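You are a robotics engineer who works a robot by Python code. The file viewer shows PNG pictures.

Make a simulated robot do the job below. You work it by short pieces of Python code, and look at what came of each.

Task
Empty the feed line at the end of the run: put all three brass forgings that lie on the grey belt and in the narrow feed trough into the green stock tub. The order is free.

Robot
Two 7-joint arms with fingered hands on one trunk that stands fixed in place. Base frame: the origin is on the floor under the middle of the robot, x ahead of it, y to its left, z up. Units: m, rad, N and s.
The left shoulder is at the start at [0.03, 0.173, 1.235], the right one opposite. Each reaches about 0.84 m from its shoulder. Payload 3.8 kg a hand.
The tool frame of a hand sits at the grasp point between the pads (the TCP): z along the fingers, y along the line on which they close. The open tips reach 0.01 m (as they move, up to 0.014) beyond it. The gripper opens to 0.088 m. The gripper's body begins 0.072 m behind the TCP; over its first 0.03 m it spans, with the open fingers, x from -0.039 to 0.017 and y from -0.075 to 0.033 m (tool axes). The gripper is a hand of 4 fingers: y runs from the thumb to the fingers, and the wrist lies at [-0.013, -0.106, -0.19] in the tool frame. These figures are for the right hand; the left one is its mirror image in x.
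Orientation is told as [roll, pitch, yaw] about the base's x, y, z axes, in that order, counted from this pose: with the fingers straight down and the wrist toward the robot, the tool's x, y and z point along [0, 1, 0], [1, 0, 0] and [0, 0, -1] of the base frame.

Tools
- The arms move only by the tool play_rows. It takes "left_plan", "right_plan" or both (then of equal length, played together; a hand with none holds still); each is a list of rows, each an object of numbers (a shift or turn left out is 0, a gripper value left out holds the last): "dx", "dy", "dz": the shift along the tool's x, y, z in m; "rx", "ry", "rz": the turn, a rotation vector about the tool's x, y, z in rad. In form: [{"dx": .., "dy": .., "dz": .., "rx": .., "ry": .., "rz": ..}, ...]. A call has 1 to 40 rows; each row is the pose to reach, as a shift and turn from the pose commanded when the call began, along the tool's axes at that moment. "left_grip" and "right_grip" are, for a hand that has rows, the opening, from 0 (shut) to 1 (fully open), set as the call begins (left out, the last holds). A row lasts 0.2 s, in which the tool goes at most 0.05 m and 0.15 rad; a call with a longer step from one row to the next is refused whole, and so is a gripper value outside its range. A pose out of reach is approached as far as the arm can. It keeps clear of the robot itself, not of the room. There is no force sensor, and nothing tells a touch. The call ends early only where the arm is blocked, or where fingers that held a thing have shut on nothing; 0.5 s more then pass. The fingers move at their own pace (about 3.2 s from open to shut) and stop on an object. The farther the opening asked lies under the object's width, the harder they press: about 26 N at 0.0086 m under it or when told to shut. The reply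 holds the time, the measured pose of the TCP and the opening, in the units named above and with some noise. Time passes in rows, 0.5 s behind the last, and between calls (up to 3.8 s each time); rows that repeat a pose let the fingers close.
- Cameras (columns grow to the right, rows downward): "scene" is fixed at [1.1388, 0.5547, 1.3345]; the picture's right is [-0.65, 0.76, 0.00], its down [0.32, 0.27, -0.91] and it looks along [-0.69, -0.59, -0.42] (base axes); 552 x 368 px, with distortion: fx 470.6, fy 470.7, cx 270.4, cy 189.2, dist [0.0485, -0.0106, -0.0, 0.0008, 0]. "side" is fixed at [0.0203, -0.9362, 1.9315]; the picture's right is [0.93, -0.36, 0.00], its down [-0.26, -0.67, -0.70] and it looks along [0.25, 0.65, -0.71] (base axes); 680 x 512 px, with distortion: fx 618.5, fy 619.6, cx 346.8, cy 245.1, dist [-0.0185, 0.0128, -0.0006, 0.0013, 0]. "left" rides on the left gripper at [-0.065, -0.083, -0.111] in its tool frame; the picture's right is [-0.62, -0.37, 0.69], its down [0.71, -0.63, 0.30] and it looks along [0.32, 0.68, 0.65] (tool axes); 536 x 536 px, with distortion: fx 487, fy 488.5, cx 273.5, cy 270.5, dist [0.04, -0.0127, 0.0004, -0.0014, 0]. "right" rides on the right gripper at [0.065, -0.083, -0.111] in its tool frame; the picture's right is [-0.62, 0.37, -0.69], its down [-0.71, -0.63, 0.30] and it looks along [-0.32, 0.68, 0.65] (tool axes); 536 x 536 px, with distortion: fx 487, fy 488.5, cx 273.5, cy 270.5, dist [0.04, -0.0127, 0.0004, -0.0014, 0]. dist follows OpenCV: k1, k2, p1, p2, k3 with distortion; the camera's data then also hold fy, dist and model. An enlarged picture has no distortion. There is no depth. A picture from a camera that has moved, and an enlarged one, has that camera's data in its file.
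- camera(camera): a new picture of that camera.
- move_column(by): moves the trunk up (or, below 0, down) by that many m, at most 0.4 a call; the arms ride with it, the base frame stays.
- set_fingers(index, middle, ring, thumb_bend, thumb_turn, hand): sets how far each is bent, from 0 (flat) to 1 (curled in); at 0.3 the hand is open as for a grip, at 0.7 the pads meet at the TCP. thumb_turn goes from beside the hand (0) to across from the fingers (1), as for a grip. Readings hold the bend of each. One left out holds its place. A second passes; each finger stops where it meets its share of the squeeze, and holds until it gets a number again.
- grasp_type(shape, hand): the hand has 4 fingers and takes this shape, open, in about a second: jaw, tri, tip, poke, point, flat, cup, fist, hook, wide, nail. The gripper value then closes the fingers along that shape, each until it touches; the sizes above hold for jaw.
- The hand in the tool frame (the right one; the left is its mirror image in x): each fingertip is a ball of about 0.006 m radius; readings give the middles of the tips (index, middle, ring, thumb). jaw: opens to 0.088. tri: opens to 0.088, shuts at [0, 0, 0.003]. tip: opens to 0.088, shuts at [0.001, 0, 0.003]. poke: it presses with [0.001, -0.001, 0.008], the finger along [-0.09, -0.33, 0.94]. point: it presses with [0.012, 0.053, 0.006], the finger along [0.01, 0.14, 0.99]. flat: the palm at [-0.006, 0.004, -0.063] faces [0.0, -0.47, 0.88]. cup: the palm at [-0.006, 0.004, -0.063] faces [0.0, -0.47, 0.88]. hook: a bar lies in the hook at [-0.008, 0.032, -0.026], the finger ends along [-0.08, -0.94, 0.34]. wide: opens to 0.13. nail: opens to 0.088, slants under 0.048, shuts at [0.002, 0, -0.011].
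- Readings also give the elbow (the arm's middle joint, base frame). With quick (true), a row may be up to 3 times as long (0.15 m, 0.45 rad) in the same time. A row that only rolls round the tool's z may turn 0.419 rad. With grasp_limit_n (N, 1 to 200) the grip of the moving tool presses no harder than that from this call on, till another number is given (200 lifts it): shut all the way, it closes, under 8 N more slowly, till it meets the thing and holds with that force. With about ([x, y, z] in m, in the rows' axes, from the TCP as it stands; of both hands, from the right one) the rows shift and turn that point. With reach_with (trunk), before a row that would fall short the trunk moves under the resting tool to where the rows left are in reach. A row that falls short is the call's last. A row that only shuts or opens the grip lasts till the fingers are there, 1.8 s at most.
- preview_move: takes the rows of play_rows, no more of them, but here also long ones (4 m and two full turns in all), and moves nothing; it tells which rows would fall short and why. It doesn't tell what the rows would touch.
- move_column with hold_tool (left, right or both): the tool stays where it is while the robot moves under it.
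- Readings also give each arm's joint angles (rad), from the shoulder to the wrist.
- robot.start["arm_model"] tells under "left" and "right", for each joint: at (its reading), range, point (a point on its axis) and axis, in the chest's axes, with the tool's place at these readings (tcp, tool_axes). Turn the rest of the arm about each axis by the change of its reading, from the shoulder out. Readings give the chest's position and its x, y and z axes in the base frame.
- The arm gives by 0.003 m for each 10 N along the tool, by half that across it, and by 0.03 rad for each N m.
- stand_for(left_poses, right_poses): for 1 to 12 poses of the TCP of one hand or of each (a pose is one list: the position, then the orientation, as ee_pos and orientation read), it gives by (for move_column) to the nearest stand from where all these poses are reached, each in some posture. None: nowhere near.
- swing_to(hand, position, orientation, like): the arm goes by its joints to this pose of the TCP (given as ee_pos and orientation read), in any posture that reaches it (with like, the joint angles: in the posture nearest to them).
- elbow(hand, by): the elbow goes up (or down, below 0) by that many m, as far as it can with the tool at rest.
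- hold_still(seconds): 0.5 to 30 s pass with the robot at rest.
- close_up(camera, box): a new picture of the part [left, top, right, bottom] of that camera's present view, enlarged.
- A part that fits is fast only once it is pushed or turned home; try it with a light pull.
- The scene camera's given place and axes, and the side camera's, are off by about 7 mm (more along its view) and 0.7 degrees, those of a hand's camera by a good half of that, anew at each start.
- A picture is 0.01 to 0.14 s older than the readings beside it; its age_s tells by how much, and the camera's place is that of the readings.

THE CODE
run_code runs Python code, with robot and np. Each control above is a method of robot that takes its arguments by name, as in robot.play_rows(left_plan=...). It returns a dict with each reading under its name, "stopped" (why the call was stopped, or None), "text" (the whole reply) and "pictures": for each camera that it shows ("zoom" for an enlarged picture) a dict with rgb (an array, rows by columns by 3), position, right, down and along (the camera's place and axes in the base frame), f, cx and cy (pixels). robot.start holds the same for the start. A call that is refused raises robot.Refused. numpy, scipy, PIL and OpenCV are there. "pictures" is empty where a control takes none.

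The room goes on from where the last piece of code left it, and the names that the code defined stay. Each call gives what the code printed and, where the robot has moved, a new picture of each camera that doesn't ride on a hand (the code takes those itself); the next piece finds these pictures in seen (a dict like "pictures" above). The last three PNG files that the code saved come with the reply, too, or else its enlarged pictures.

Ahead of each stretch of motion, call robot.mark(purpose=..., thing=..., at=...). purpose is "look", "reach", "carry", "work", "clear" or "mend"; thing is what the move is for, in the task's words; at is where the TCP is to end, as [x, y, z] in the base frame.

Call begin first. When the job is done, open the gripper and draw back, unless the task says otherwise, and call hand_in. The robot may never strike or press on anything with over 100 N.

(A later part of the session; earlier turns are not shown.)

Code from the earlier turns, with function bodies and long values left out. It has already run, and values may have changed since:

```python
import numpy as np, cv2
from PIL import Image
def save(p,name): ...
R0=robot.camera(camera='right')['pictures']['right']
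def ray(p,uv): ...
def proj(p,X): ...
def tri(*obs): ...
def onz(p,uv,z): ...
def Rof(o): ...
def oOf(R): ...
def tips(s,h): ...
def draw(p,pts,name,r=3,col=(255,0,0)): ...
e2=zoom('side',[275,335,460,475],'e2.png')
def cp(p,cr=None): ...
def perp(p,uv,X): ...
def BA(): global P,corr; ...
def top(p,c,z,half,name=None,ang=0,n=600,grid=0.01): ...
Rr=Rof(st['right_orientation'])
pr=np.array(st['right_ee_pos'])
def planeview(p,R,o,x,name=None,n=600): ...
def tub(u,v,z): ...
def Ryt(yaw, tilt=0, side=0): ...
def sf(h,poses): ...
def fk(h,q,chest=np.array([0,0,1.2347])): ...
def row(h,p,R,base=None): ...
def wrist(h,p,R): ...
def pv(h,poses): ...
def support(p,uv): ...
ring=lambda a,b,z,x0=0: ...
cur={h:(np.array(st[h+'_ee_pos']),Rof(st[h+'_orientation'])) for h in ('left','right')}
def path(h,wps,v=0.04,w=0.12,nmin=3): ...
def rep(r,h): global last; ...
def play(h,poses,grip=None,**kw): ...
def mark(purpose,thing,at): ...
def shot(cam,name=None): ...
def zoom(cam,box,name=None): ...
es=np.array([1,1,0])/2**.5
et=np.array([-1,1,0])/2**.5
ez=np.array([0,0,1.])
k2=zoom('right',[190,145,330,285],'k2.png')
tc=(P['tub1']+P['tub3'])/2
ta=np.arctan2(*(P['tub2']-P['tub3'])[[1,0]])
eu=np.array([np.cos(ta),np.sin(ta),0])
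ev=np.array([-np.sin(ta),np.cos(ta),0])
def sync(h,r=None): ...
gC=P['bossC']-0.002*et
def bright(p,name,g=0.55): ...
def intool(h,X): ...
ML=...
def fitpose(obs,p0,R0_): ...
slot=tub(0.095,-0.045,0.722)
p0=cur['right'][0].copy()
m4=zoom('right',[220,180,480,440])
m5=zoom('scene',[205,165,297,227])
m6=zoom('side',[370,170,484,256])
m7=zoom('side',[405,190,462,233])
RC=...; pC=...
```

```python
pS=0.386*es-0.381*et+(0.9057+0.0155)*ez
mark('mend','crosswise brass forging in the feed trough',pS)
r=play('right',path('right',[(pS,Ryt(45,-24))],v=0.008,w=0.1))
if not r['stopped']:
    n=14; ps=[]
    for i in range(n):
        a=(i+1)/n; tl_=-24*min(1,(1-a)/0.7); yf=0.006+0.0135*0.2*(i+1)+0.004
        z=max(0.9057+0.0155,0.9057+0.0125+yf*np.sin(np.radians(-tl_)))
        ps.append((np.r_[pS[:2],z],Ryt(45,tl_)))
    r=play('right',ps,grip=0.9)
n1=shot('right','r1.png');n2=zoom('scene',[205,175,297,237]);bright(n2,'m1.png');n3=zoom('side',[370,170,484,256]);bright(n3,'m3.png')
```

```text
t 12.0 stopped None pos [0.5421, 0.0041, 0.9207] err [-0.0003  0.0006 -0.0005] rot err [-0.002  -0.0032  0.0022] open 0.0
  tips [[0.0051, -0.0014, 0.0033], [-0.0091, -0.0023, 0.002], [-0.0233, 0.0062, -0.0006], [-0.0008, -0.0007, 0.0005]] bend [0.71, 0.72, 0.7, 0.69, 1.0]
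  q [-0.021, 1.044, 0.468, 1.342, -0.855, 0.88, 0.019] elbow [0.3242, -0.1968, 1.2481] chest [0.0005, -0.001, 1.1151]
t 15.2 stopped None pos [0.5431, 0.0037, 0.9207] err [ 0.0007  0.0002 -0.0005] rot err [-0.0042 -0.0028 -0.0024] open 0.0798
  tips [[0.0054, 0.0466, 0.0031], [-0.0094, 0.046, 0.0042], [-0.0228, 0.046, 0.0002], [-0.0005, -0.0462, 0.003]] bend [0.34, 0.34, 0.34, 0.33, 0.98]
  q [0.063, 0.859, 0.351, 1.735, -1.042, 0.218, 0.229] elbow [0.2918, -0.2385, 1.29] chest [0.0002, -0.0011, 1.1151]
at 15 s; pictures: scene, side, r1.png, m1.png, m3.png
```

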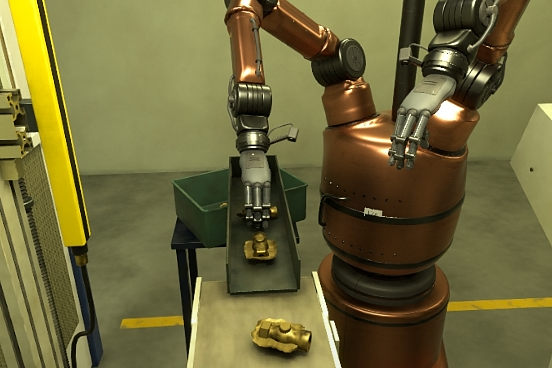

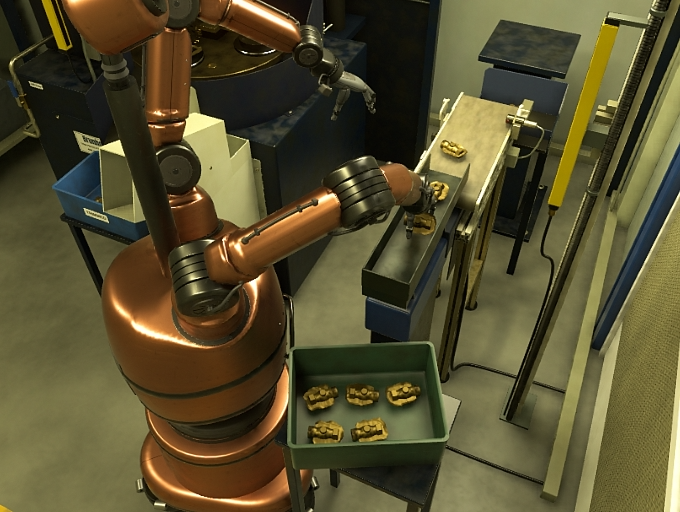

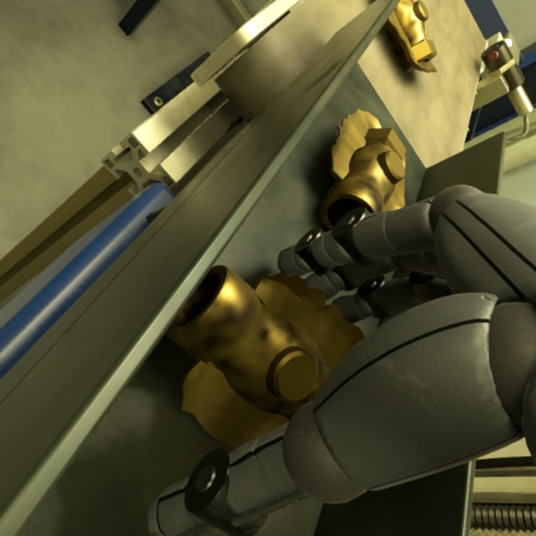

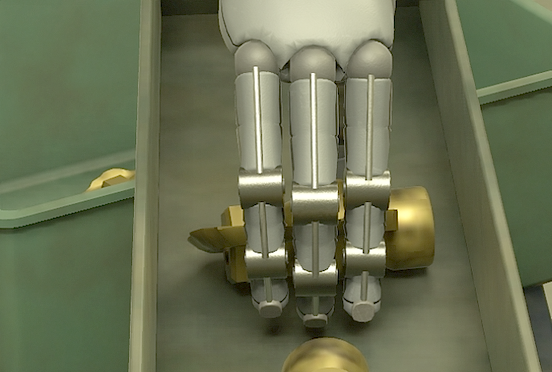

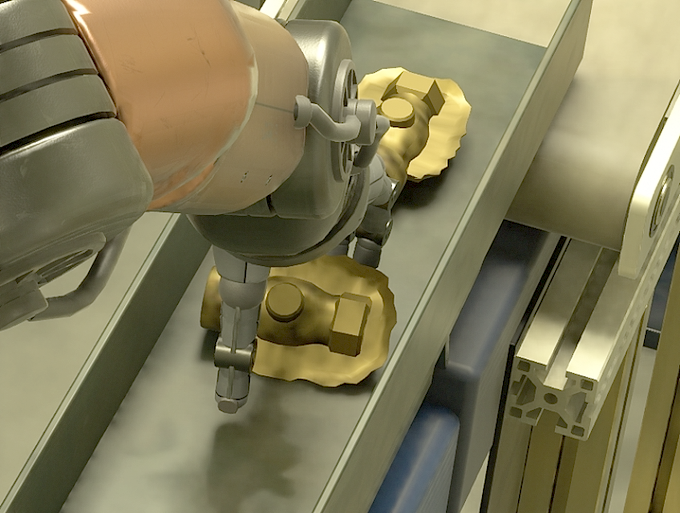

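```python
n4=zoom('right',[150,240,390,480]);bright(n4,'m2.png')
n5=zoom('side',[395,205,452,248]);bright(n5,'m3.png')
Ri=np.stack([-et,es,ez],1)
pC,RC=fitpose([(n1,(199,297),'mouth'),(n2,(433,226),'mouth'),(n1,(297,377),'boss'),(n3,(283,299),'boss'),(n3,(344,343),'hex'),(n3,(350,317),'hexs')],gC,Ri)
for k in ML:
    X=pC+RC@np.array(ML[k]);print(k,intool('right',X),'s',round(X@es,4),'t',round(X@et,4),'z',round(X[2],4),proj(cp(n2),X))
print(cur['right'][1].T@RC)
```

```text
res mm [-0.3694 -1.4841 -1.1823 -0.7706 -1.8999  0.796   0.6652  0.6964 -0.4782
 -3.5368  0.901   2.0407]
mouth [[ 0.0296  0.0031 -0.0007]] s 0.3891 t -0.3514 z 0.9219 [[429.3333 223.6481]]
boss [[-0.0043 -0.0034 -0.0121]] s 0.3826 t -0.3853 z 0.9333 [[321.8246 186.9989]]
hex [[-0.0296 -0.0039 -0.0042]] s 0.3821 t -0.4106 z 0.9254 [[243.6837 211.6132]]
hexb [[-0.0274  0.0019  0.0169]] s 0.3879 t -0.4084 z 0.9043 [[252.8916 277.9282]]
end [[-0.0463 -0.0023  0.0086]] s 0.3837 t -0.4273 z 0.9126 [[193.0436 251.3021]]
c [[-0.0057  0.0006  0.0036]] s 0.3866 t -0.3867 z 0.9176 [[319.0755 236.5521]]
f1 [[-0.0105  0.0274 -0.0032]] s 0.4134 t -0.3915 z 0.9244 [[307.2563 257.0808]]
f2 [[-0.0049 -0.0265  0.0109]] s 0.3595 t -0.3859 z 0.9103 [[318.2356 218.6346]]
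hexs [[-0.03    0.0069 -0.0015]] s 0.3929 t -0.411 z 0.9227 [[243.2909 234.6304]]
[[-0.9902 -0.0989 -0.0985]
 [-0.07    0.9623 -0.2626]
 [ 0.1207 -0.2532 -0.9599]]
at 15 s; pictures: m2.png, m3.png
```

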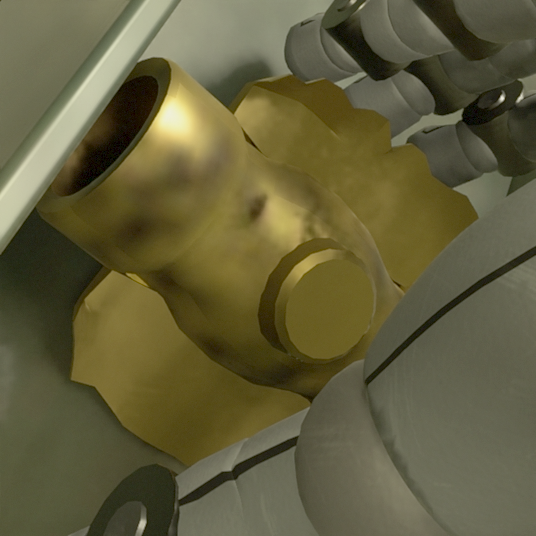

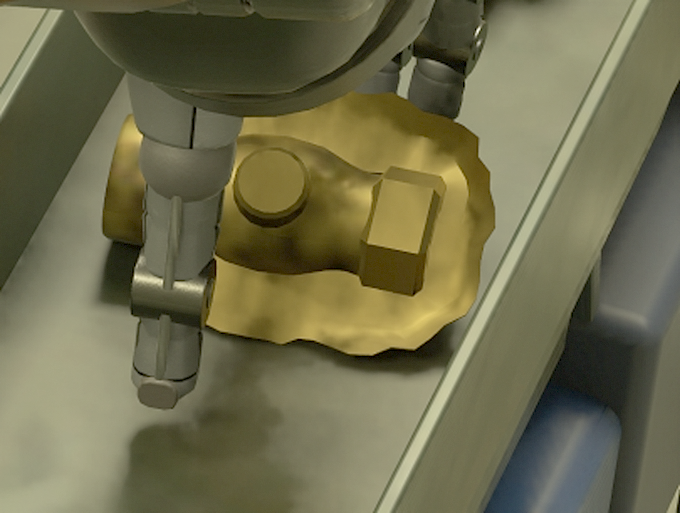

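```python
ML['hexl']=[0.026,-0.0098,0.0056]
pC,RC=fitpose([(n4,(103,133),'mouth'),(n2,(433,226),'mouth'),(n4,(330,310),'boss'),(n5,(271,180),'boss'),(n5,(400,216),'hex'),(n5,(393,270),'hexl')],pC,RC)
for k in ML:
    X=pC+RC@np.array(ML[k]);print(k,intool('right',X),'s',round(X@es,4),'t',round(X@et,4),'z',round(X[2],4),proj(cp(n2),X))
print(cur['right'][1].T@RC)
def camtool(p,uv,x):
    # point on the tool plane x, from a picture of the right hand camera
    o,v=ray(p,uv);A=np.stack([p['right'],p['down'],p['along']],1);c=A.T@v
    A0=Rr.T@np.stack([R0['right'],R0['down'],R0['along']],1);o=Rr.T@(R0['position']-pr);v=A0@c
    return o+v*(x-o[0])/v[0]
print('shut DIP,PIP,tip',camtool(m4,(92,275),.012),camtool(m4,(206,190),.012),camtool(m4,(48,352),.005),'thumb IP',camtool(m4,(92,398),.007))
print('0.080',camtool(n1,(311,238),.012),camtool(n1,(350,217),.012),camtool(n1,(293,261),.005),'thumb IP',camtool(n1,(205,479),.007))
print('flash corner',tri((cp(n4),(478,216)),(cp(n5),(452,122))),tri((cp(n4),(412,146)),(cp(n5),(394,94))))
```

```text
res mm [-0.4182 -0.6237 -1.7526 -0.4454 -1.1344 -0.1428  0.3119 -0.3454  0.2555
 -0.1481 -0.6349 -0.1823]
mouth [[0.0291 0.0019 0.0003]] s 0.3879 t -0.3519 z 0.9209 [[427.5632 224.6662]]
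boss [[-0.0043 -0.0029 -0.0133]] s 0.3831 t -0.3853 z 0.9345 [[321.8593 184.5163]]
hex [[-0.0299  0.0022 -0.0087]] s 0.3882 t -0.4109 z 0.9299 [[242.6358 207.6286]]
hexb [[-0.0286  0.0132  0.0103]] s 0.3992 t -0.4096 z 0.9109 [[249.3116 276.4962]]
end [[-0.0472  0.0095  0.001 ]] s 0.3955 t -0.4282 z 0.9202 [[189.5952 247.4093]]
c [[-0.0064  0.0054  0.0006]] s 0.3914 t -0.3874 z 0.9206 [[317.5298 235.1823]]
f1 [[-0.0061  0.0297 -0.0135]] s 0.4157 t -0.3871 z 0.9347 [[320.9833 230.5333]]
f2 [[-0.0106 -0.0184  0.0147]] s 0.3676 t -0.3916 z 0.9065 [[302.2462 240.7056]]
hexs [[-0.0288  0.0134 -0.009 ]] s 0.3994 t -0.4098 z 0.9302 [[246.8644 222.5771]]
hexl [[-0.0304 -0.0035  0.0009]] s 0.3825 t -0.4114 z 0.9203 [[241.7336 226.3864]]
[[-0.995   0.0813 -0.0581]
 [ 0.0996  0.8597 -0.501 ]
 [ 0.0092 -0.5042 -0.8635]]
shut DIP,PIP,tip [ 0.012   0.0084 -0.0094] [ 0.012   0.0197 -0.0269] [0.005  0.0031 0.0039] thumb IP [ 0.007  -0.0121 -0.0163]
0.080 [ 0.012   0.0451 -0.0127] [ 0.012   0.0472 -0.0291] [0.005  0.0487 0.0037] thumb IP [ 0.007  -0.0423 -0.0136]
flash corner (array([0.5889, 0.0087, 0.9284]), [0.0019, 0.0019]) (array([0.5827, 0.0224, 0.9245]), [0.0005, 0.0005])
at 15 s; pictures: none, as the robot has not moved
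```

```python
Rg=Ryt(50,-10)
cC=pC+RC@np.array([0.002,0,0]); cC[2]=0.9203+0.001
gC=cC-Rg@np.array([0,0,0.0045]);print(gC)
mark('mend','crosswise brass forging in the feed trough',gC)
p0,Rc=cur['right'];n=10;ps=[]
for i in range(n):
    a=min(1,(i+1)/4);b=min(1,(i+1)/7)
    ps.append((p0+(gC-p0)*a,Ryt(45+5*a,-10*b)))
r=play('right',ps,grip=0.21,grasp_limit_n=15)
n4=zoom('right',[150,240,390,480]);bright(n4,'m2.png');n2=zoom('scene',[205,175,297,237]);bright(n2,'m1.png')
n5=zoom('side',[395,205,452,248]);bright(n5,'m3.png')
```

```text
[0.5504 0.0041 0.9257]
t 18.1 stopped None pos [0.5516, 0.0037, 0.9252] err [ 0.0012 -0.0004 -0.0005] rot err [-0.0025 -0.0069 -0.0025] open 0.0217
  tips [[0.0034, 0.0168, 0.0036], [-0.0106, 0.0158, 0.0043], [-0.024, 0.015, 0.0015], [0.0005, -0.0174, 0.0016]] bend [0.6, 0.61, 0.61, 0.58, 1.0]
  q [0.133, 0.977, 0.562, 1.529, -0.951, 0.599, -0.016] elbow [0.3124, -0.2465, 1.2531] chest [0.0005, -0.001, 1.1153]
at 18 s; pictures: scene, side, m2.png, m1.png, m3.png
```

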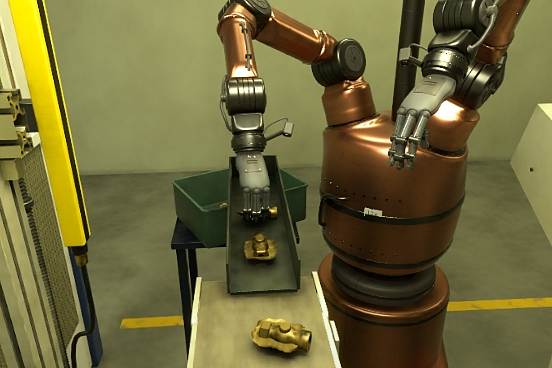

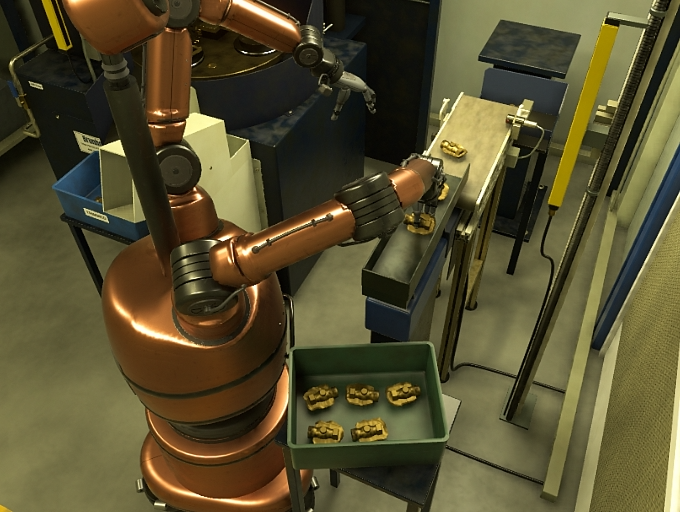

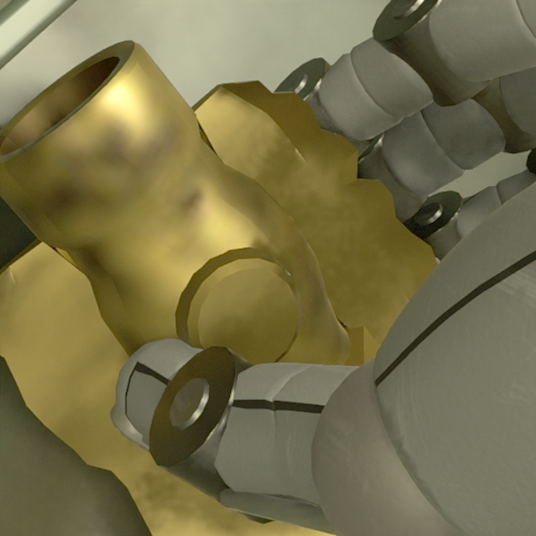

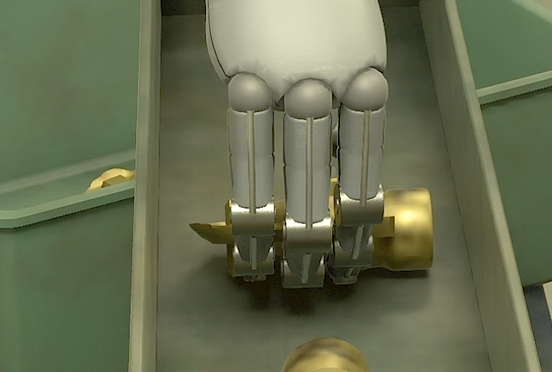

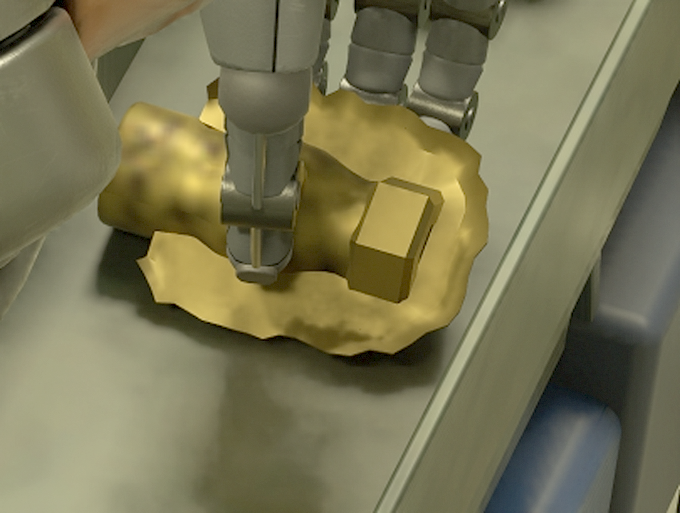

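```python
mark('carry','brass forging from the feed trough to the green stock tub',slot)
r=play('right',path('right',[(gC+0.025*ez,Rg)],v=0.01))
n6=zoom('right',[150,240,390,480]);bright(n6,'m2.png');n2=zoom('scene',[205,175,297,237]);bright(n2,'m1.png')
n5=zoom('side',[395,200,452,243]);bright(n5,'m3.png')
```

```text
t 19.9 stopped None pos [0.5494, 0.0047, 0.9506] err [-0.001   0.0006 -0.0001] rot err [-0.0025 -0.0069 -0.0025] open 0.0215
  tips [[0.0038, 0.0161, 0.0029], [-0.0106, 0.0158, 0.0043], [-0.0228, 0.0149, 0.0002], [0.0003, -0.0181, 0.0015]] bend [0.6, 0.61, 0.62, 0.59, 1.0]
  q [0.129, 0.937, 0.593, 1.52, -0.913, 0.651, -0.037] elbow [0.3083, -0.2454, 1.2679] chest [0.0005, -0.001, 1.1153]
at 20 s; pictures: scene, side, m2.png, m1.png, m3.png
```

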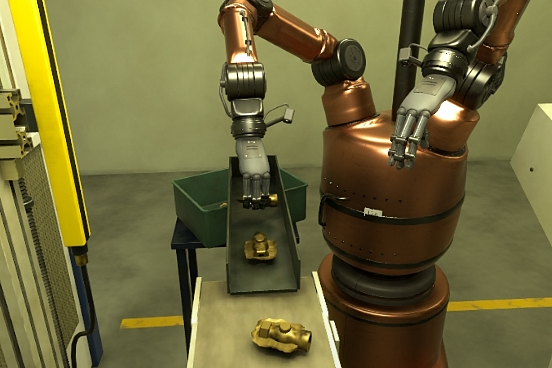

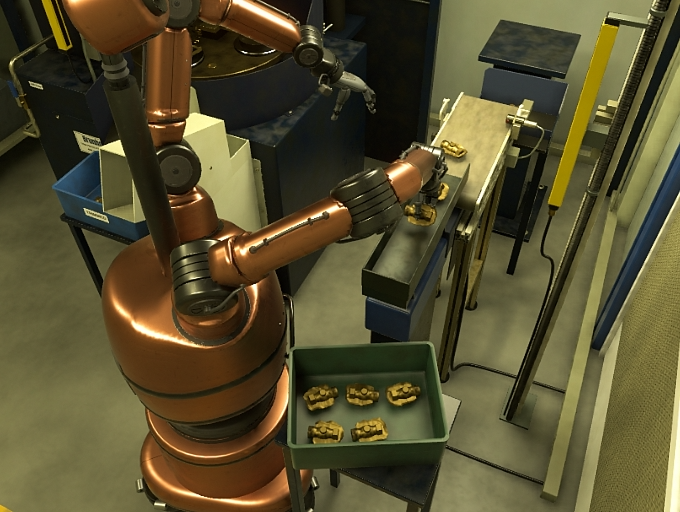

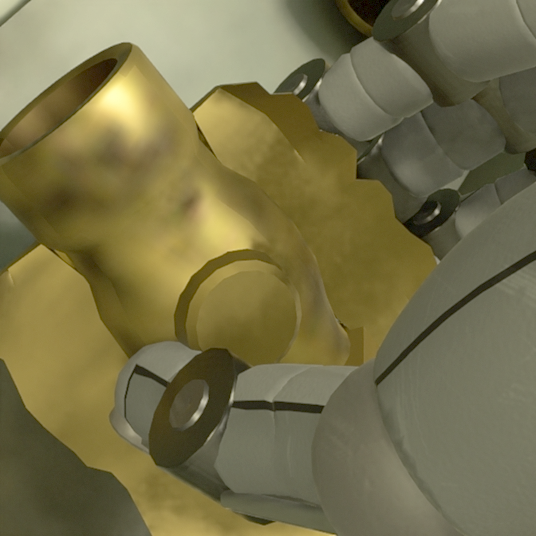

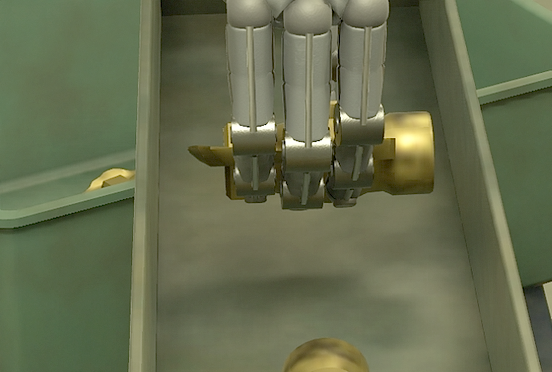

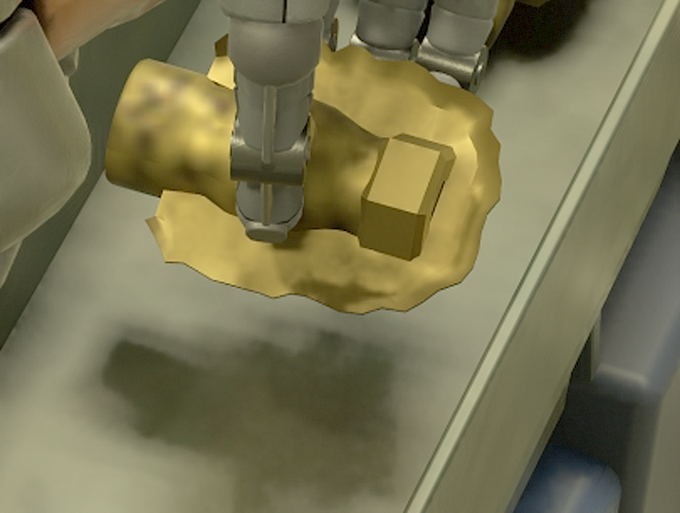

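```python
pC,RC=fitpose([(n6,(60,101),'mouth'),(n2,(433,152),'mouth'),(n6,(248,314),'boss'),(n5,(402,175),'hex'),(n5,(390,228),'hexl')],pC+0.025*ez,RC)
for k in ML:
    X=pC+RC@np.array(ML[k]);print(k,intool('right',X),'z',round(X[2],4))
print(cur['right'][1].T@RC, np.degrees(np.arcsin(RC[2,1])))
inC=(intool('right',pC)[0],cur['right'][1].T@RC)
OUT=np.array([[-0.033,0.0135],[-0.02,0.0135],[-0.02,0.022],[-0.013,0.028],[0.027,0.028],[0.038,0.02],[0.045,0.005],[0.045,-0.005],[0.038,-0.02],[0.027,-0.028],[-0.013,-0.028],[-0.02,-0.022],[-0.02,-0.0135],[-0.033,-0.0135]])
def uv_(X): X=np.atleast_2d(X)-tc; return np.stack([X@eu,X@ev],1)
def tubplot(pic,items,name,n=720,half=0.18):
    im=top(pic,tc,0.720,half,ang=ta,n=n,grid=0.02)
    px=lambda X:np.round(np.stack([(uv_(X)[:,0]+half),(half-uv_(X)[:,1])],1)/(2*half)*(n-1)).astype(np.int32)
    cv2.polylines(im,[px([tub(a*.147,b*.107,0) for a,b in((1,1),(1,-1),(-1,-1),(-1,1))])],True,(255,255,0),1)
    for h,p,R,inh,op in items:
        sg=1 if h=='right' else -1
        o=p+(inh[0]+np.c_[OUT,np.zeros(len(OUT))]@inh[1].T)@R.T
        cv2.polylines(im,[px(o)],True,(255,0,0),2)
        y=op/2+.006
        for t_,rad in [((.005,y+.002,0),.009),((-.009,y+.002,0),.009),((-.023,y+.002,0),.009),((0,-y,0),.008),((.065,-.083,-.111),.025),((-.013,-.106,-.19),.04),((-.013,-.05,-.115),.035),((-.032,.025,-.065),.008)]:
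            c=px(p+R@(np.array(t_)*[sg,1,1]))[0];cv2.circle(im,(int(c[0]),int(c[1])),int(rad/(2*half)*n),(0,200,255),1)
    Image.fromarray(im).save(name);return im
Rp=Ryt(-70,-10); slot=tub(0.098,-0.049,0.706+(gC[2]-0.9057)+0.001)
tubplot(e2,[('right',slot,Rp,inC,0.064)],'t1.png')
wps=[(np.r_[gC[:2],0.995],Rg),(np.array([0.50,-0.12,1.02]),Ryt(20,-10)),(np.array([0.42,-0.30,0.99]),Ryt(-30,-10)),(np.r_[slot[:2],0.88],Ryt(-66,-10)),(np.r_[slot[:2],0.80],Rp)]
ps=path('right',wps,v=0.035,w=0.12);print(len(ps),pv('right',ps)['text'])
def trough_clear(X):
    s,t,z=X@es,X@et,X[2]
    return np.linalg.norm([max(0.165-s,0,s-0.613),max(-0.444-t,0,t+0.334),max(z-0.957,0)])
def check(h,ps):
    sg=1 if h=='right' else -1
    for nm,t_ in [('tcp',(0,0,.02)),('cam',(.07,-.09,-.115)),('wrist',(-.013,-.106,-.19)),('flange',(-.013,-.05,-.115))]:
        print(nm,min(trough_clear(p+R@(np.array(t_)*[sg,1,1])) for p,R in ps[4:]).round(3),end='; ')
    print()
check('right',ps)
```

```text
res mm [-0.0478 -0.0881 -0.1236 -0.0184 -0.1809  0.0238  0.4917 -0.2167 -0.3863
  0.0946]
mouth [[0.0358 0.0029 0.0018]] z 0.9485
boss [[ 0.0035 -0.0085 -0.0104]] z 0.9625
hex [[-0.0225 -0.0079 -0.0053]] z 0.9573
hexb [[-0.0228  0.0042  0.0131]] z 0.9371
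end [[-0.0406 -0.0033  0.0046]] z 0.9468
c [[ 0.0003 -0.      0.0031]] z 0.9477
f1 [[-0.0042  0.0232 -0.0121]] z 0.9586
f2 [[ 0.0007 -0.0235  0.0184]] z 0.9367
hexs [[-0.0234  0.0032 -0.0061]] z 0.9562
hexl [[-0.0217 -0.0131  0.0046]] z 0.9485
[[-0.9961 -0.0873  0.0134]
 [-0.0803  0.8334 -0.5467]
 [ 0.0366 -0.5457 -0.8372]] 23.1205309646761
23 every row is in reach
right fingertips at the last pose, as now bent (base frame): [[0.373, -0.405, 0.795], [0.36, -0.41, 0.794], [0.347, -0.414, 0.797], [0.357, -0.374, 0.802]]
tcp 0.041; cam 0.11; wrist 0.175; flange 0.179;
at 20 s; pictures: scene, side, t1.png
```

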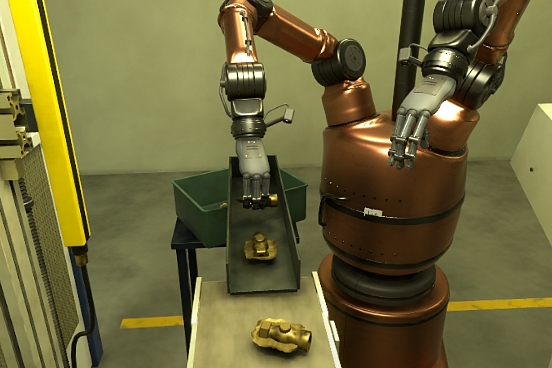

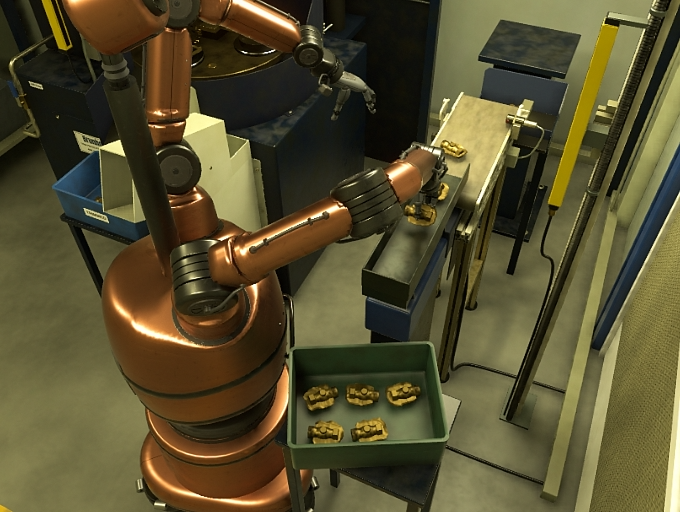

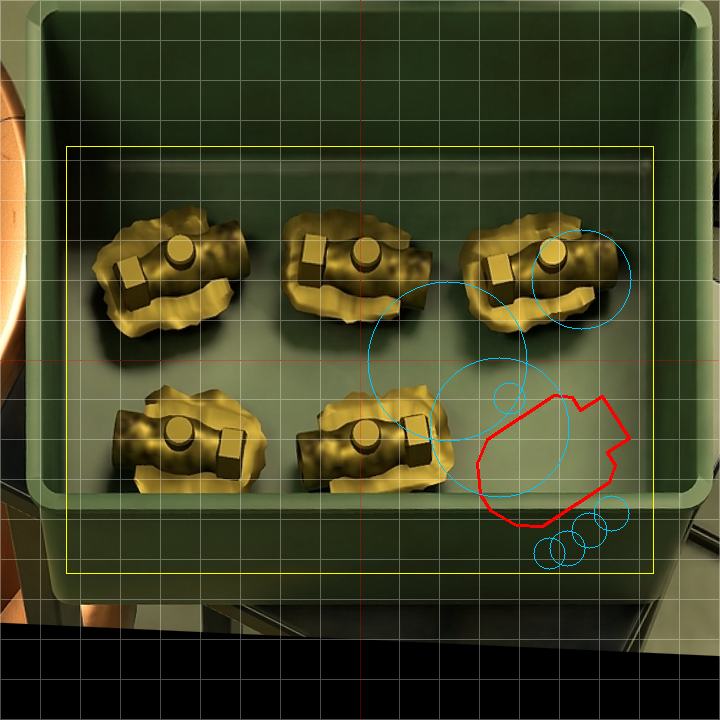

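```python
Rp=Ryt(-67,-10); slot=tub(0.096,-0.044,0.706+(gC[2]-0.9057)+0.001)
mark('carry','brass forging from the feed trough to the green stock tub',slot)
wps=[(np.r_[gC[:2],0.995],Rg),(np.array([0.50,-0.12,1.02]),Ryt(20,-10)),(np.array([0.42,-0.30,0.99]),Ryt(-30,-10)),(np.r_[slot[:2],0.88],Ryt(-63,-10)),(np.r_[slot[:2],0.80],Rp)]
r=play('right',path('right',wps,v=0.033,w=0.11))
o1=shot('right');bright(o1,'r1.png',.7)
o2=zoom('side',[275,335,460,475],'z2.png');o3=zoom('scene',[160,140,290,235],'z3.png')
```

```text
t 26.1 stopped None pos [0.3655, -0.3888, 0.803] err [ 0.002  -0.0015  0.003 ] rot err [-0.0056 -0.0035  0.0002] open 0.0215
  tips [[0.0038, 0.0161, 0.0029], [-0.0106, 0.0158, 0.0043], [-0.0231, 0.016, 0.0011], [0.0003, -0.0181, 0.0015]] bend [0.6, 0.61, 0.61, 0.59, 1.0]
  q [0.494, 0.688, -0.063, 2.185, -2.143, 0.609, 2.676] elbow [0.2317, -0.3551, 1.2917] chest [0.0004, -0.0013, 1.1156]
at 26 s; pictures: scene, side, r1.png, z2.png, z3.png
```

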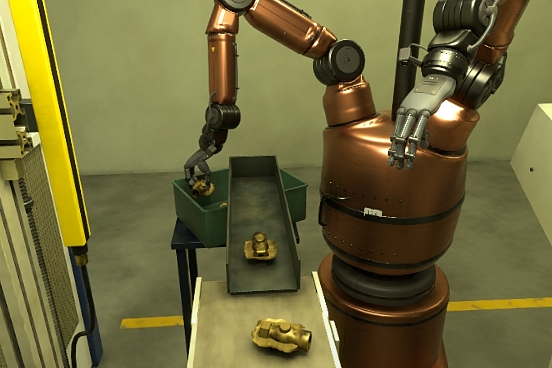

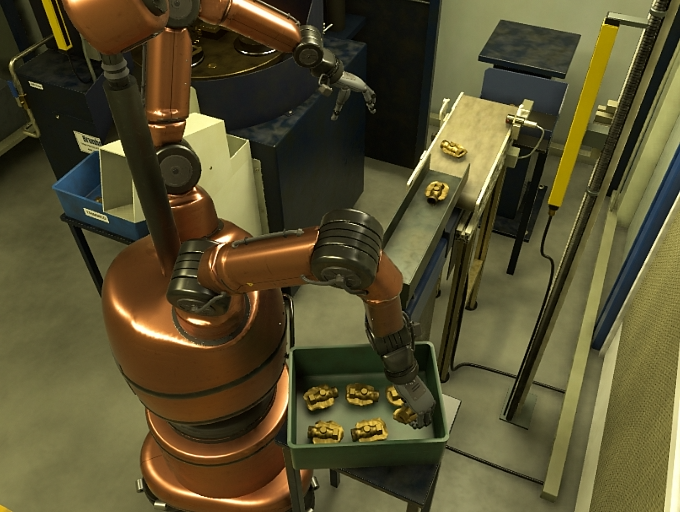

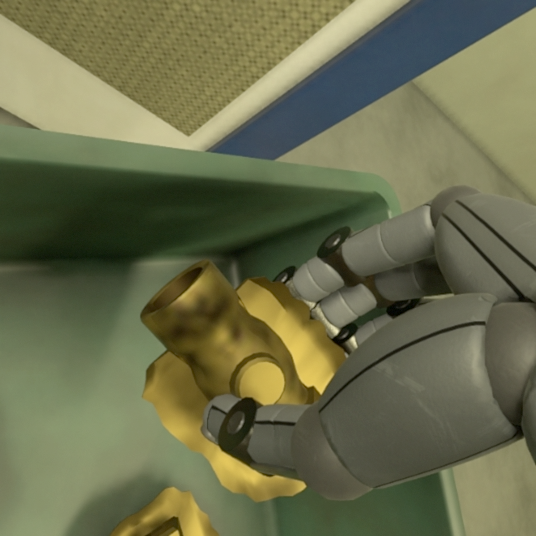

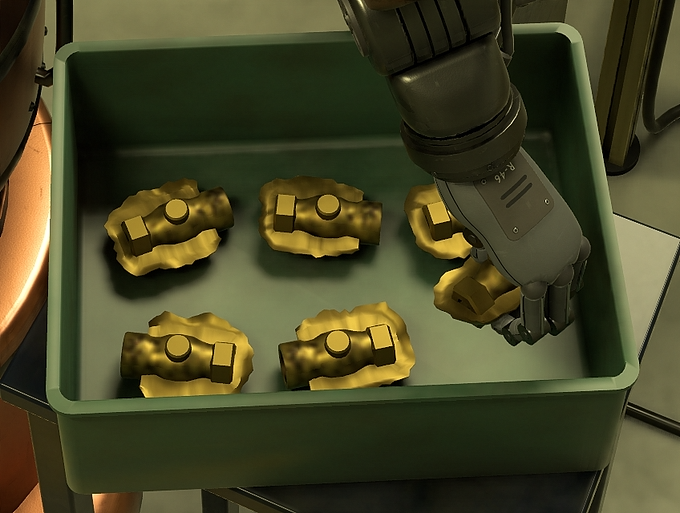

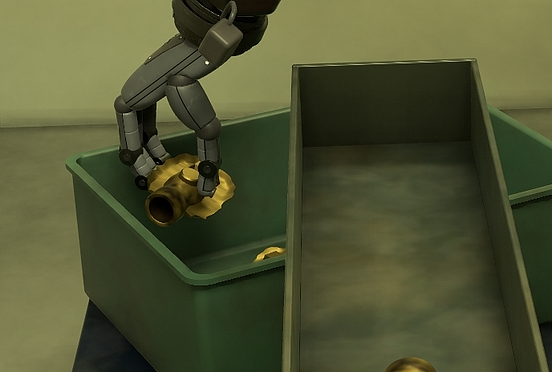

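```python
for z in (0.703,0.706,0.71):
    print(z,uv_([onz(cp(o1),uv,z) for uv in [(10,264),(120,261),(232,258),(272,520)]]).tolist(),uv_([onz(cp(e2),uv,z) for uv in [(548,135),(590,370),(120,152),(85,390)]]).round(4).tolist())
print('rim',uv_([onz(cp(o1),uv,0.809) for uv in [(10,125),(200,150),(10,160),(200,172),(440,480),(453,480)]]))
print(tri((cp(o1),(172,487)),(cp(e2),(415,362))))
print(pv('right',[(slot,Rp)])['text'])
```

```text
0.703 [[0.14891707160473355, 3.886543487558258e-06], [0.14888253808235422, -0.0461034437017602], [0.1487885258622702, -0.11045561014027462], [0.009448080951127357, -0.11154695032146109]] [[0.1476, 0.1081], [0.1509, -0.0533], [-0.1251, 0.1084], [-0.1454, -0.052]]
0.706 [[0.14830490778453184, 0.0006357142224727022], [0.1482708448889008, -0.044843260112060204], [0.1481781138779837, -0.1083184279489669], [0.010736616307661644, -0.10939489522274787]] [[0.1471, 0.1062], [0.1504, -0.0548], [-0.1249, 0.1065], [-0.1452, -0.0536]]
0.71 [[0.14748868935759632, 0.0014781511277861762], [0.14745525396429632, -0.04316301532579349], [0.1473642312322683, -0.10546885169388989], [0.012454663449707352, -0.10652548842446358]] [[0.1464, 0.1036], [0.1497, -0.0569], [-0.1247, 0.1039], [-0.145, -0.0556]]
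rim [[ 0.1589  0.0197]
 [ 0.1594 -0.0294]
 [ 0.1507  0.0204]
 [ 0.1526 -0.0283]
 [ 0.042  -0.1131]
 [ 0.0397 -0.1211]]
(array([ 0.3147, -0.3791,  0.7183]), [0.0003, 0.0003])
every row is in reach
right fingertips at the last pose, as now bent (base frame): [[0.373, -0.399, 0.722], [0.36, -0.405, 0.721], [0.349, -0.41, 0.724], [0.356, -0.369, 0.729]]
at 26 s; pictures: scene, side
```

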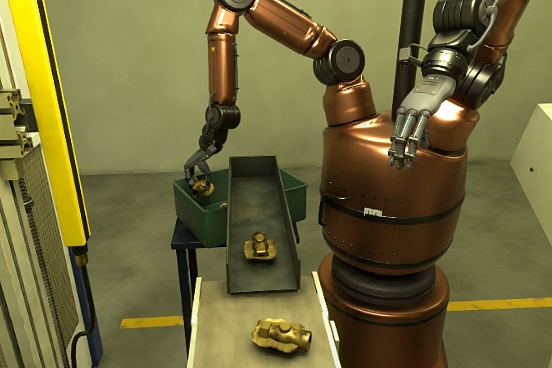

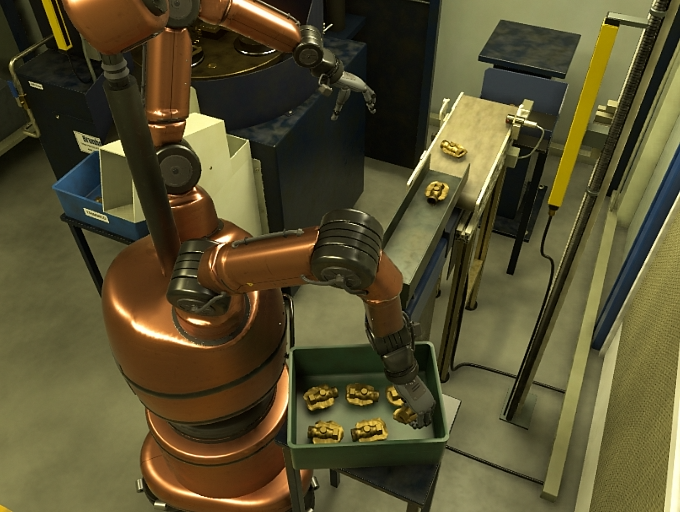

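```python
sync('right')
slot=tub(0.096,-0.046,0.7228)
mark('carry','brass forging from the feed trough to the green stock tub',slot)
r=play('right',path('right',[(slot,Rp)],v=0.018))
if not r['stopped'] and np.linalg.norm(np.array(r['right_ee_pos'])-slot)<0.004:
    mark('clear','brass forging in the green stock tub',np.r_[slot[:2],0.80])
    r=play('right',[cur['right']],grip=0.74)
o1=shot('right');bright(o1,'r1.png',.7)
o2=zoom('side',[275,335,460,475],'z2.png')
```

```text
t 28.0 stopped None pos [0.3604, -0.3886, 0.7214] err [-0.0025  0.0006 -0.0014] rot err [0.     0.0011 0.0015] open 0.0231
  tips [[0.0051, 0.0147, 0.0037], [-0.0086, 0.0155, 0.0029], [-0.023, 0.0146, 0.0002], [0.0003, -0.0181, 0.0015]] bend [0.62, 0.62, 0.62, 0.58, 1.0]
  q [0.681, 0.929, 0.066, 2.066, -2.316, 0.733, 2.749] elbow [0.2474, -0.3954, 1.212] chest [0.0002, -0.001, 1.1156]
t 29.5 stopped None pos [0.3598, -0.3887, 0.7204] err [-0.0031  0.0005 -0.0024] rot err [-0.0007  0.0029 -0.0001] open 0.0653
  tips [[0.0048, 0.0391, 0.0029], [-0.0101, 0.038, 0.0028], [-0.0233, 0.038, -0.0004], [0.0, -0.0391, 0.0026]] bend [0.4, 0.41, 0.41, 0.4, 0.99]
  q [0.681, 0.932, 0.066, 2.063, -2.316, 0.733, 2.751] elbow [0.2504, -0.3933, 1.2071] chest [0.0002, -0.0011, 1.1155]
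at 30 s; pictures: scene, side, r1.png, z2.png
```

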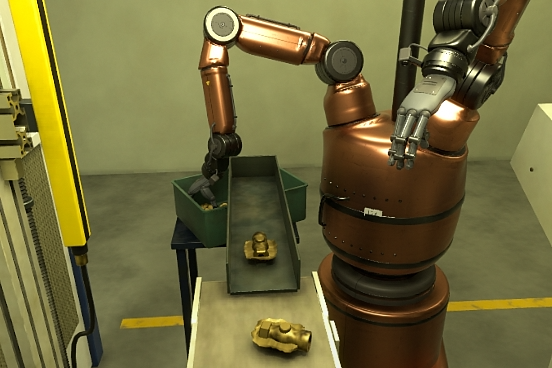

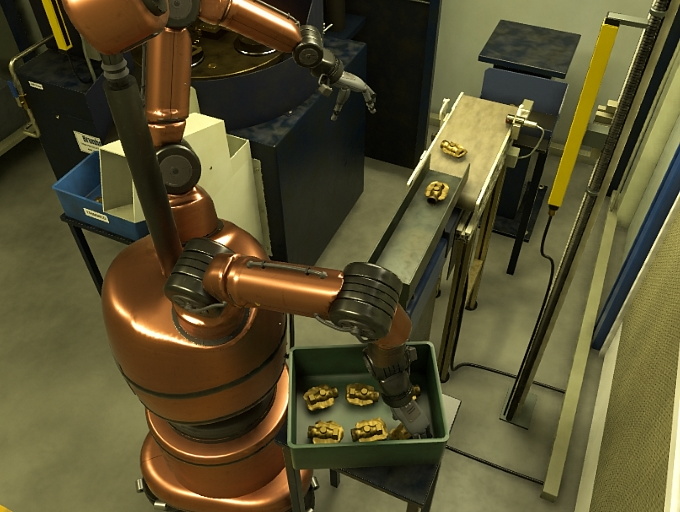

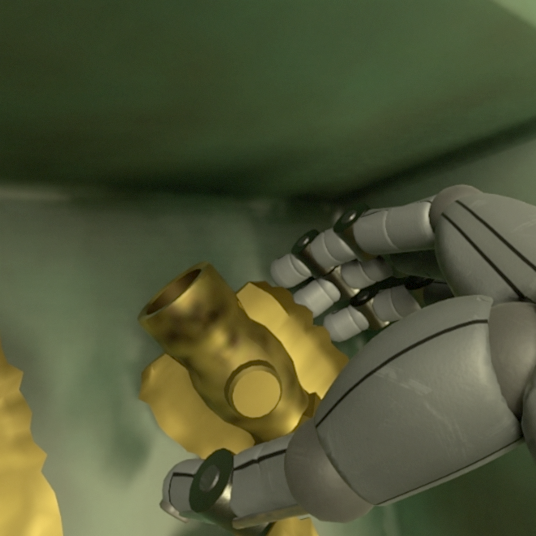

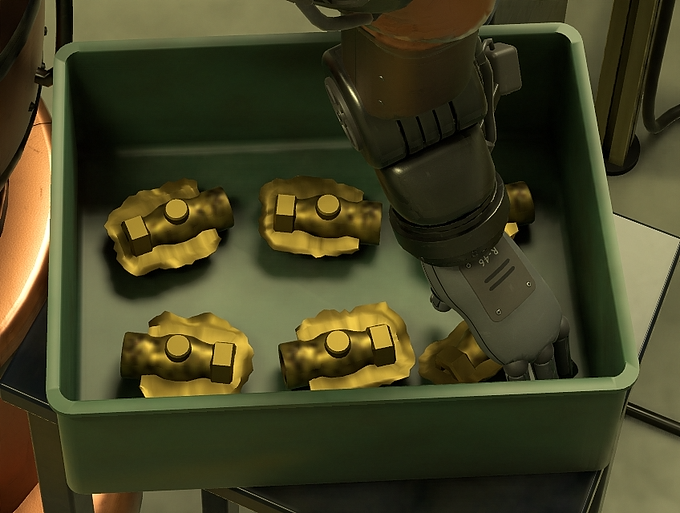

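```python
q1=zoom('side',[410,170,467,213]);q2=zoom('scene',[215,215,307,277])
ims=[np.hstack([top(p,P['bossB'],z,0.05,ang=np.pi/4,n=400) for p in (q1,q2,k2)]) for z in (0.920,)]
Image.fromarray(np.vstack(ims)).save('t1.png')
sync('right')
p0=cur['right'][0]
mark('clear','brass forging in the green stock tub',np.r_[p0[:2],0.83])
r=play('right',path('right',[(np.r_[p0[:2],0.83],Rp)],v=0.035))
gB=0.5135*es-0.3878*et+0.9215*ez; RB=Ryt(45.3)
wps=[(np.array([0.375,-0.36,0.93]),Ryt(-55,-8)),(np.array([0.43,-0.26,1.0]),Ryt(-25,-5)),(np.array([0.56,-0.03,1.02]),Ryt(28,0)),(np.r_[gB[:2]-0.004,0.99],Ryt(44)),(np.r_[gB[:2],0.96],RB)]
ps=path('right',wps,v=0.042,w=0.13);t_=pv('right',ps)['text'];print(len(ps),t_);check('right',ps[:-5])
if t_.startswith('every') and not r['stopped']:
    mark('reach','lengthwise brass forging in the feed trough',gB)
    r=play('right',ps,grip=1.0)
    q3=shot('right');draw(cp(q3),np.array([P[k] for k in ('bossB','hexB','mouthB','bossA','hexA')]),'r1.png')
    q4=zoom('scene',[205,200,315,275],'z2.png')
```

```text
t 31.2 stopped None pos [0.3592, -0.3872, 0.8281] err [-0.0006  0.0015 -0.0019] rot err [ 0.0077 -0.0042 -0.0009] open 0.0648
  tips [[0.0046, 0.0384, 0.0032], [-0.0084, 0.0388, 0.0034], [-0.0233, 0.038, -0.0004], [0.0, -0.0391, 0.0026]] bend [0.41, 0.4, 0.41, 0.4, 0.99]
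  q [0.602, 0.595, 0.073, 2.231, -2.053, 0.641, 2.538] elbow [0.2035, -0.3683, 1.3052] chest [0.0002, -0.0012, 1.1155]
20 every row is in reach
right fingertips at the last pose, as now bent (base frame): [[0.662, 0.12, 0.959], [0.672, 0.111, 0.959], [0.682, 0.099, 0.962], [0.611, 0.062, 0.959]]
tcp 0.039; cam 0.143; wrist 0.249; flange 0.171; 
t 35.7 stopped None pos [0.6376, 0.0891, 0.963] err [0.0003 0.0002 0.003 ] rot err [ 0.0014 -0.0014 -0.0006] open 0.0823
  tips [[0.0054, 0.046, 0.0035], [-0.0088, 0.0499, 0.004], [-0.023, 0.0491, -0.0003], [0.0001, -0.0505, 0.0008]] bend [0.33, 0.3, 0.3, 0.34, 0.97]
  q [0.009, 1.225, 0.726, 1.056, -1.04, 0.698, -0.007] elbow [0.3431, -0.185, 1.2025] chest [0.0003, -0.001, 1.1154]
at 36 s; pictures: scene, side, t1.png, r1.png, z2.png
```

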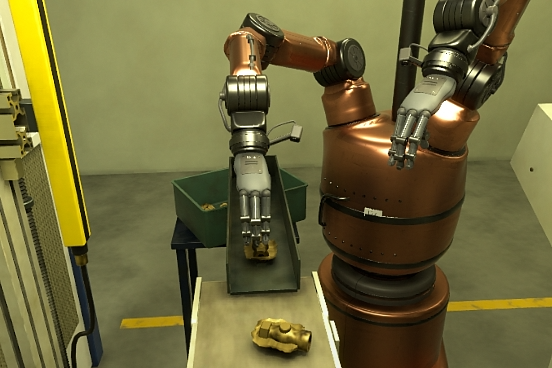

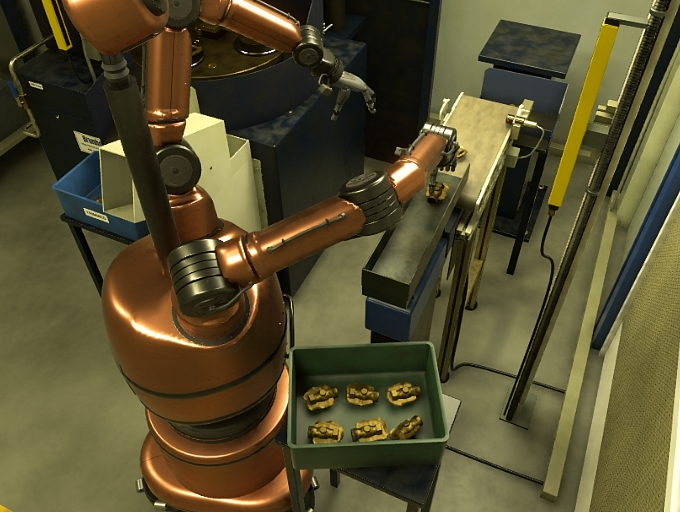

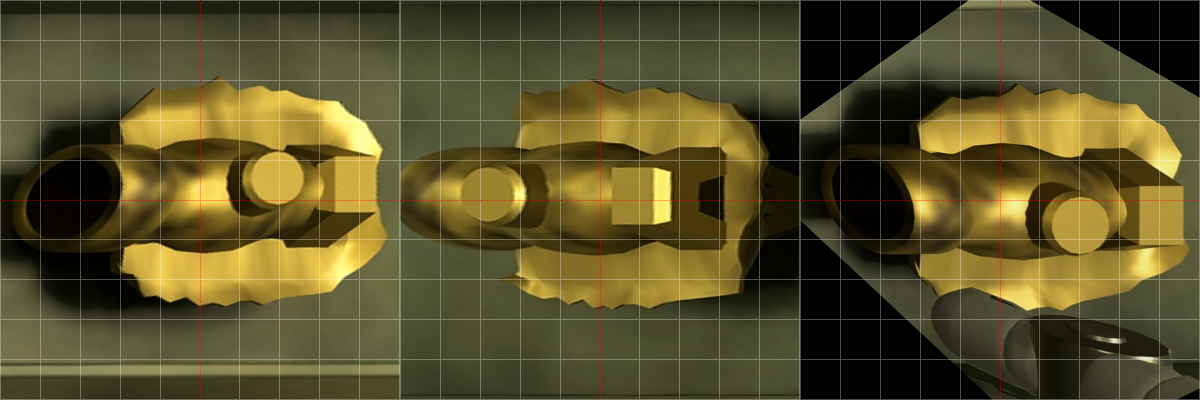

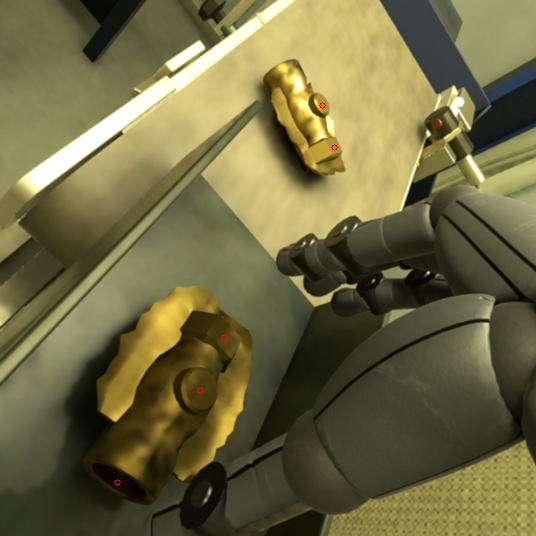

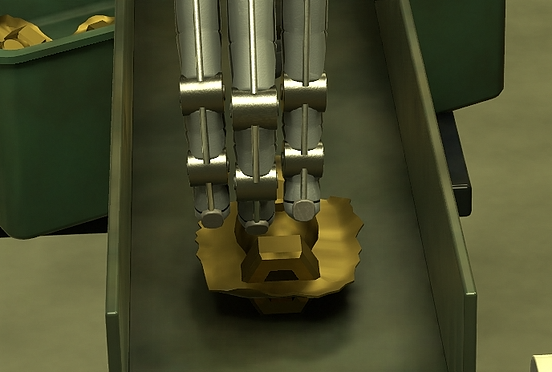

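```python
sync('right')
gB=0.5158*es-0.3878*et+0.9230*ez
mark('reach','lengthwise brass forging in the feed trough',gB)
r=play('right',path('right',[(gB,RB)],v=0.012),grip=1.0,grasp_limit_n=200)
q5=shot('right');bright(q5,'r0.png',.7)
if np.linalg.norm(np.array(r['right_ee_pos'])-gB)<0.0035 and not r['stopped']:
    r=play('right',[cur['right']],grip=0.66,grasp_limit_n=15)
q6=shot('right');bright(q6,'r1.png',.7);q4=zoom('scene',[215,215,307,277]);bright(q4,'z2.png',.7)
```

```text
t 37.1 stopped None pos [0.6399, 0.0902, 0.9231] err [ 0.001  -0.0003  0.0001] rot err [ 0.0014 -0.0014 -0.0006] open 0.0823
  tips [[0.0054, 0.046, 0.0035], [-0.0088, 0.0499, 0.004], [-0.023, 0.0491, -0.0003], [0.0001, -0.0505, 0.0008]] bend [0.33, 0.3, 0.3, 0.34, 0.97]
  q [0.023, 1.295, 0.716, 1.045, -1.098, 0.644, 0.012] elbow [0.3482, -0.1811, 1.1794] chest [0.0004, -0.001, 1.115]
t 42.3 stopped None pos [0.64, 0.0903, 0.9229] err [ 0.0011 -0.0002 -0.0001] rot err [ 0.0028 -0.0028 -0.0006] open 0.069
  tips [[0.0049, 0.0421, 0.0045], [-0.0088, 0.0409, 0.0035], [-0.0227, 0.0376, 0.0009], [0.0002, -0.0391, 0.0033]] bend [0.37, 0.38, 0.41, 0.4, 0.99]
  q [0.023, 1.295, 0.716, 1.047, -1.098, 0.642, 0.014] elbow [0.3482, -0.1811, 1.1794] chest [0.0005, -0.001, 1.115]
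at 43 s; pictures: scene, side, r0.png, r1.png, z2.png
```

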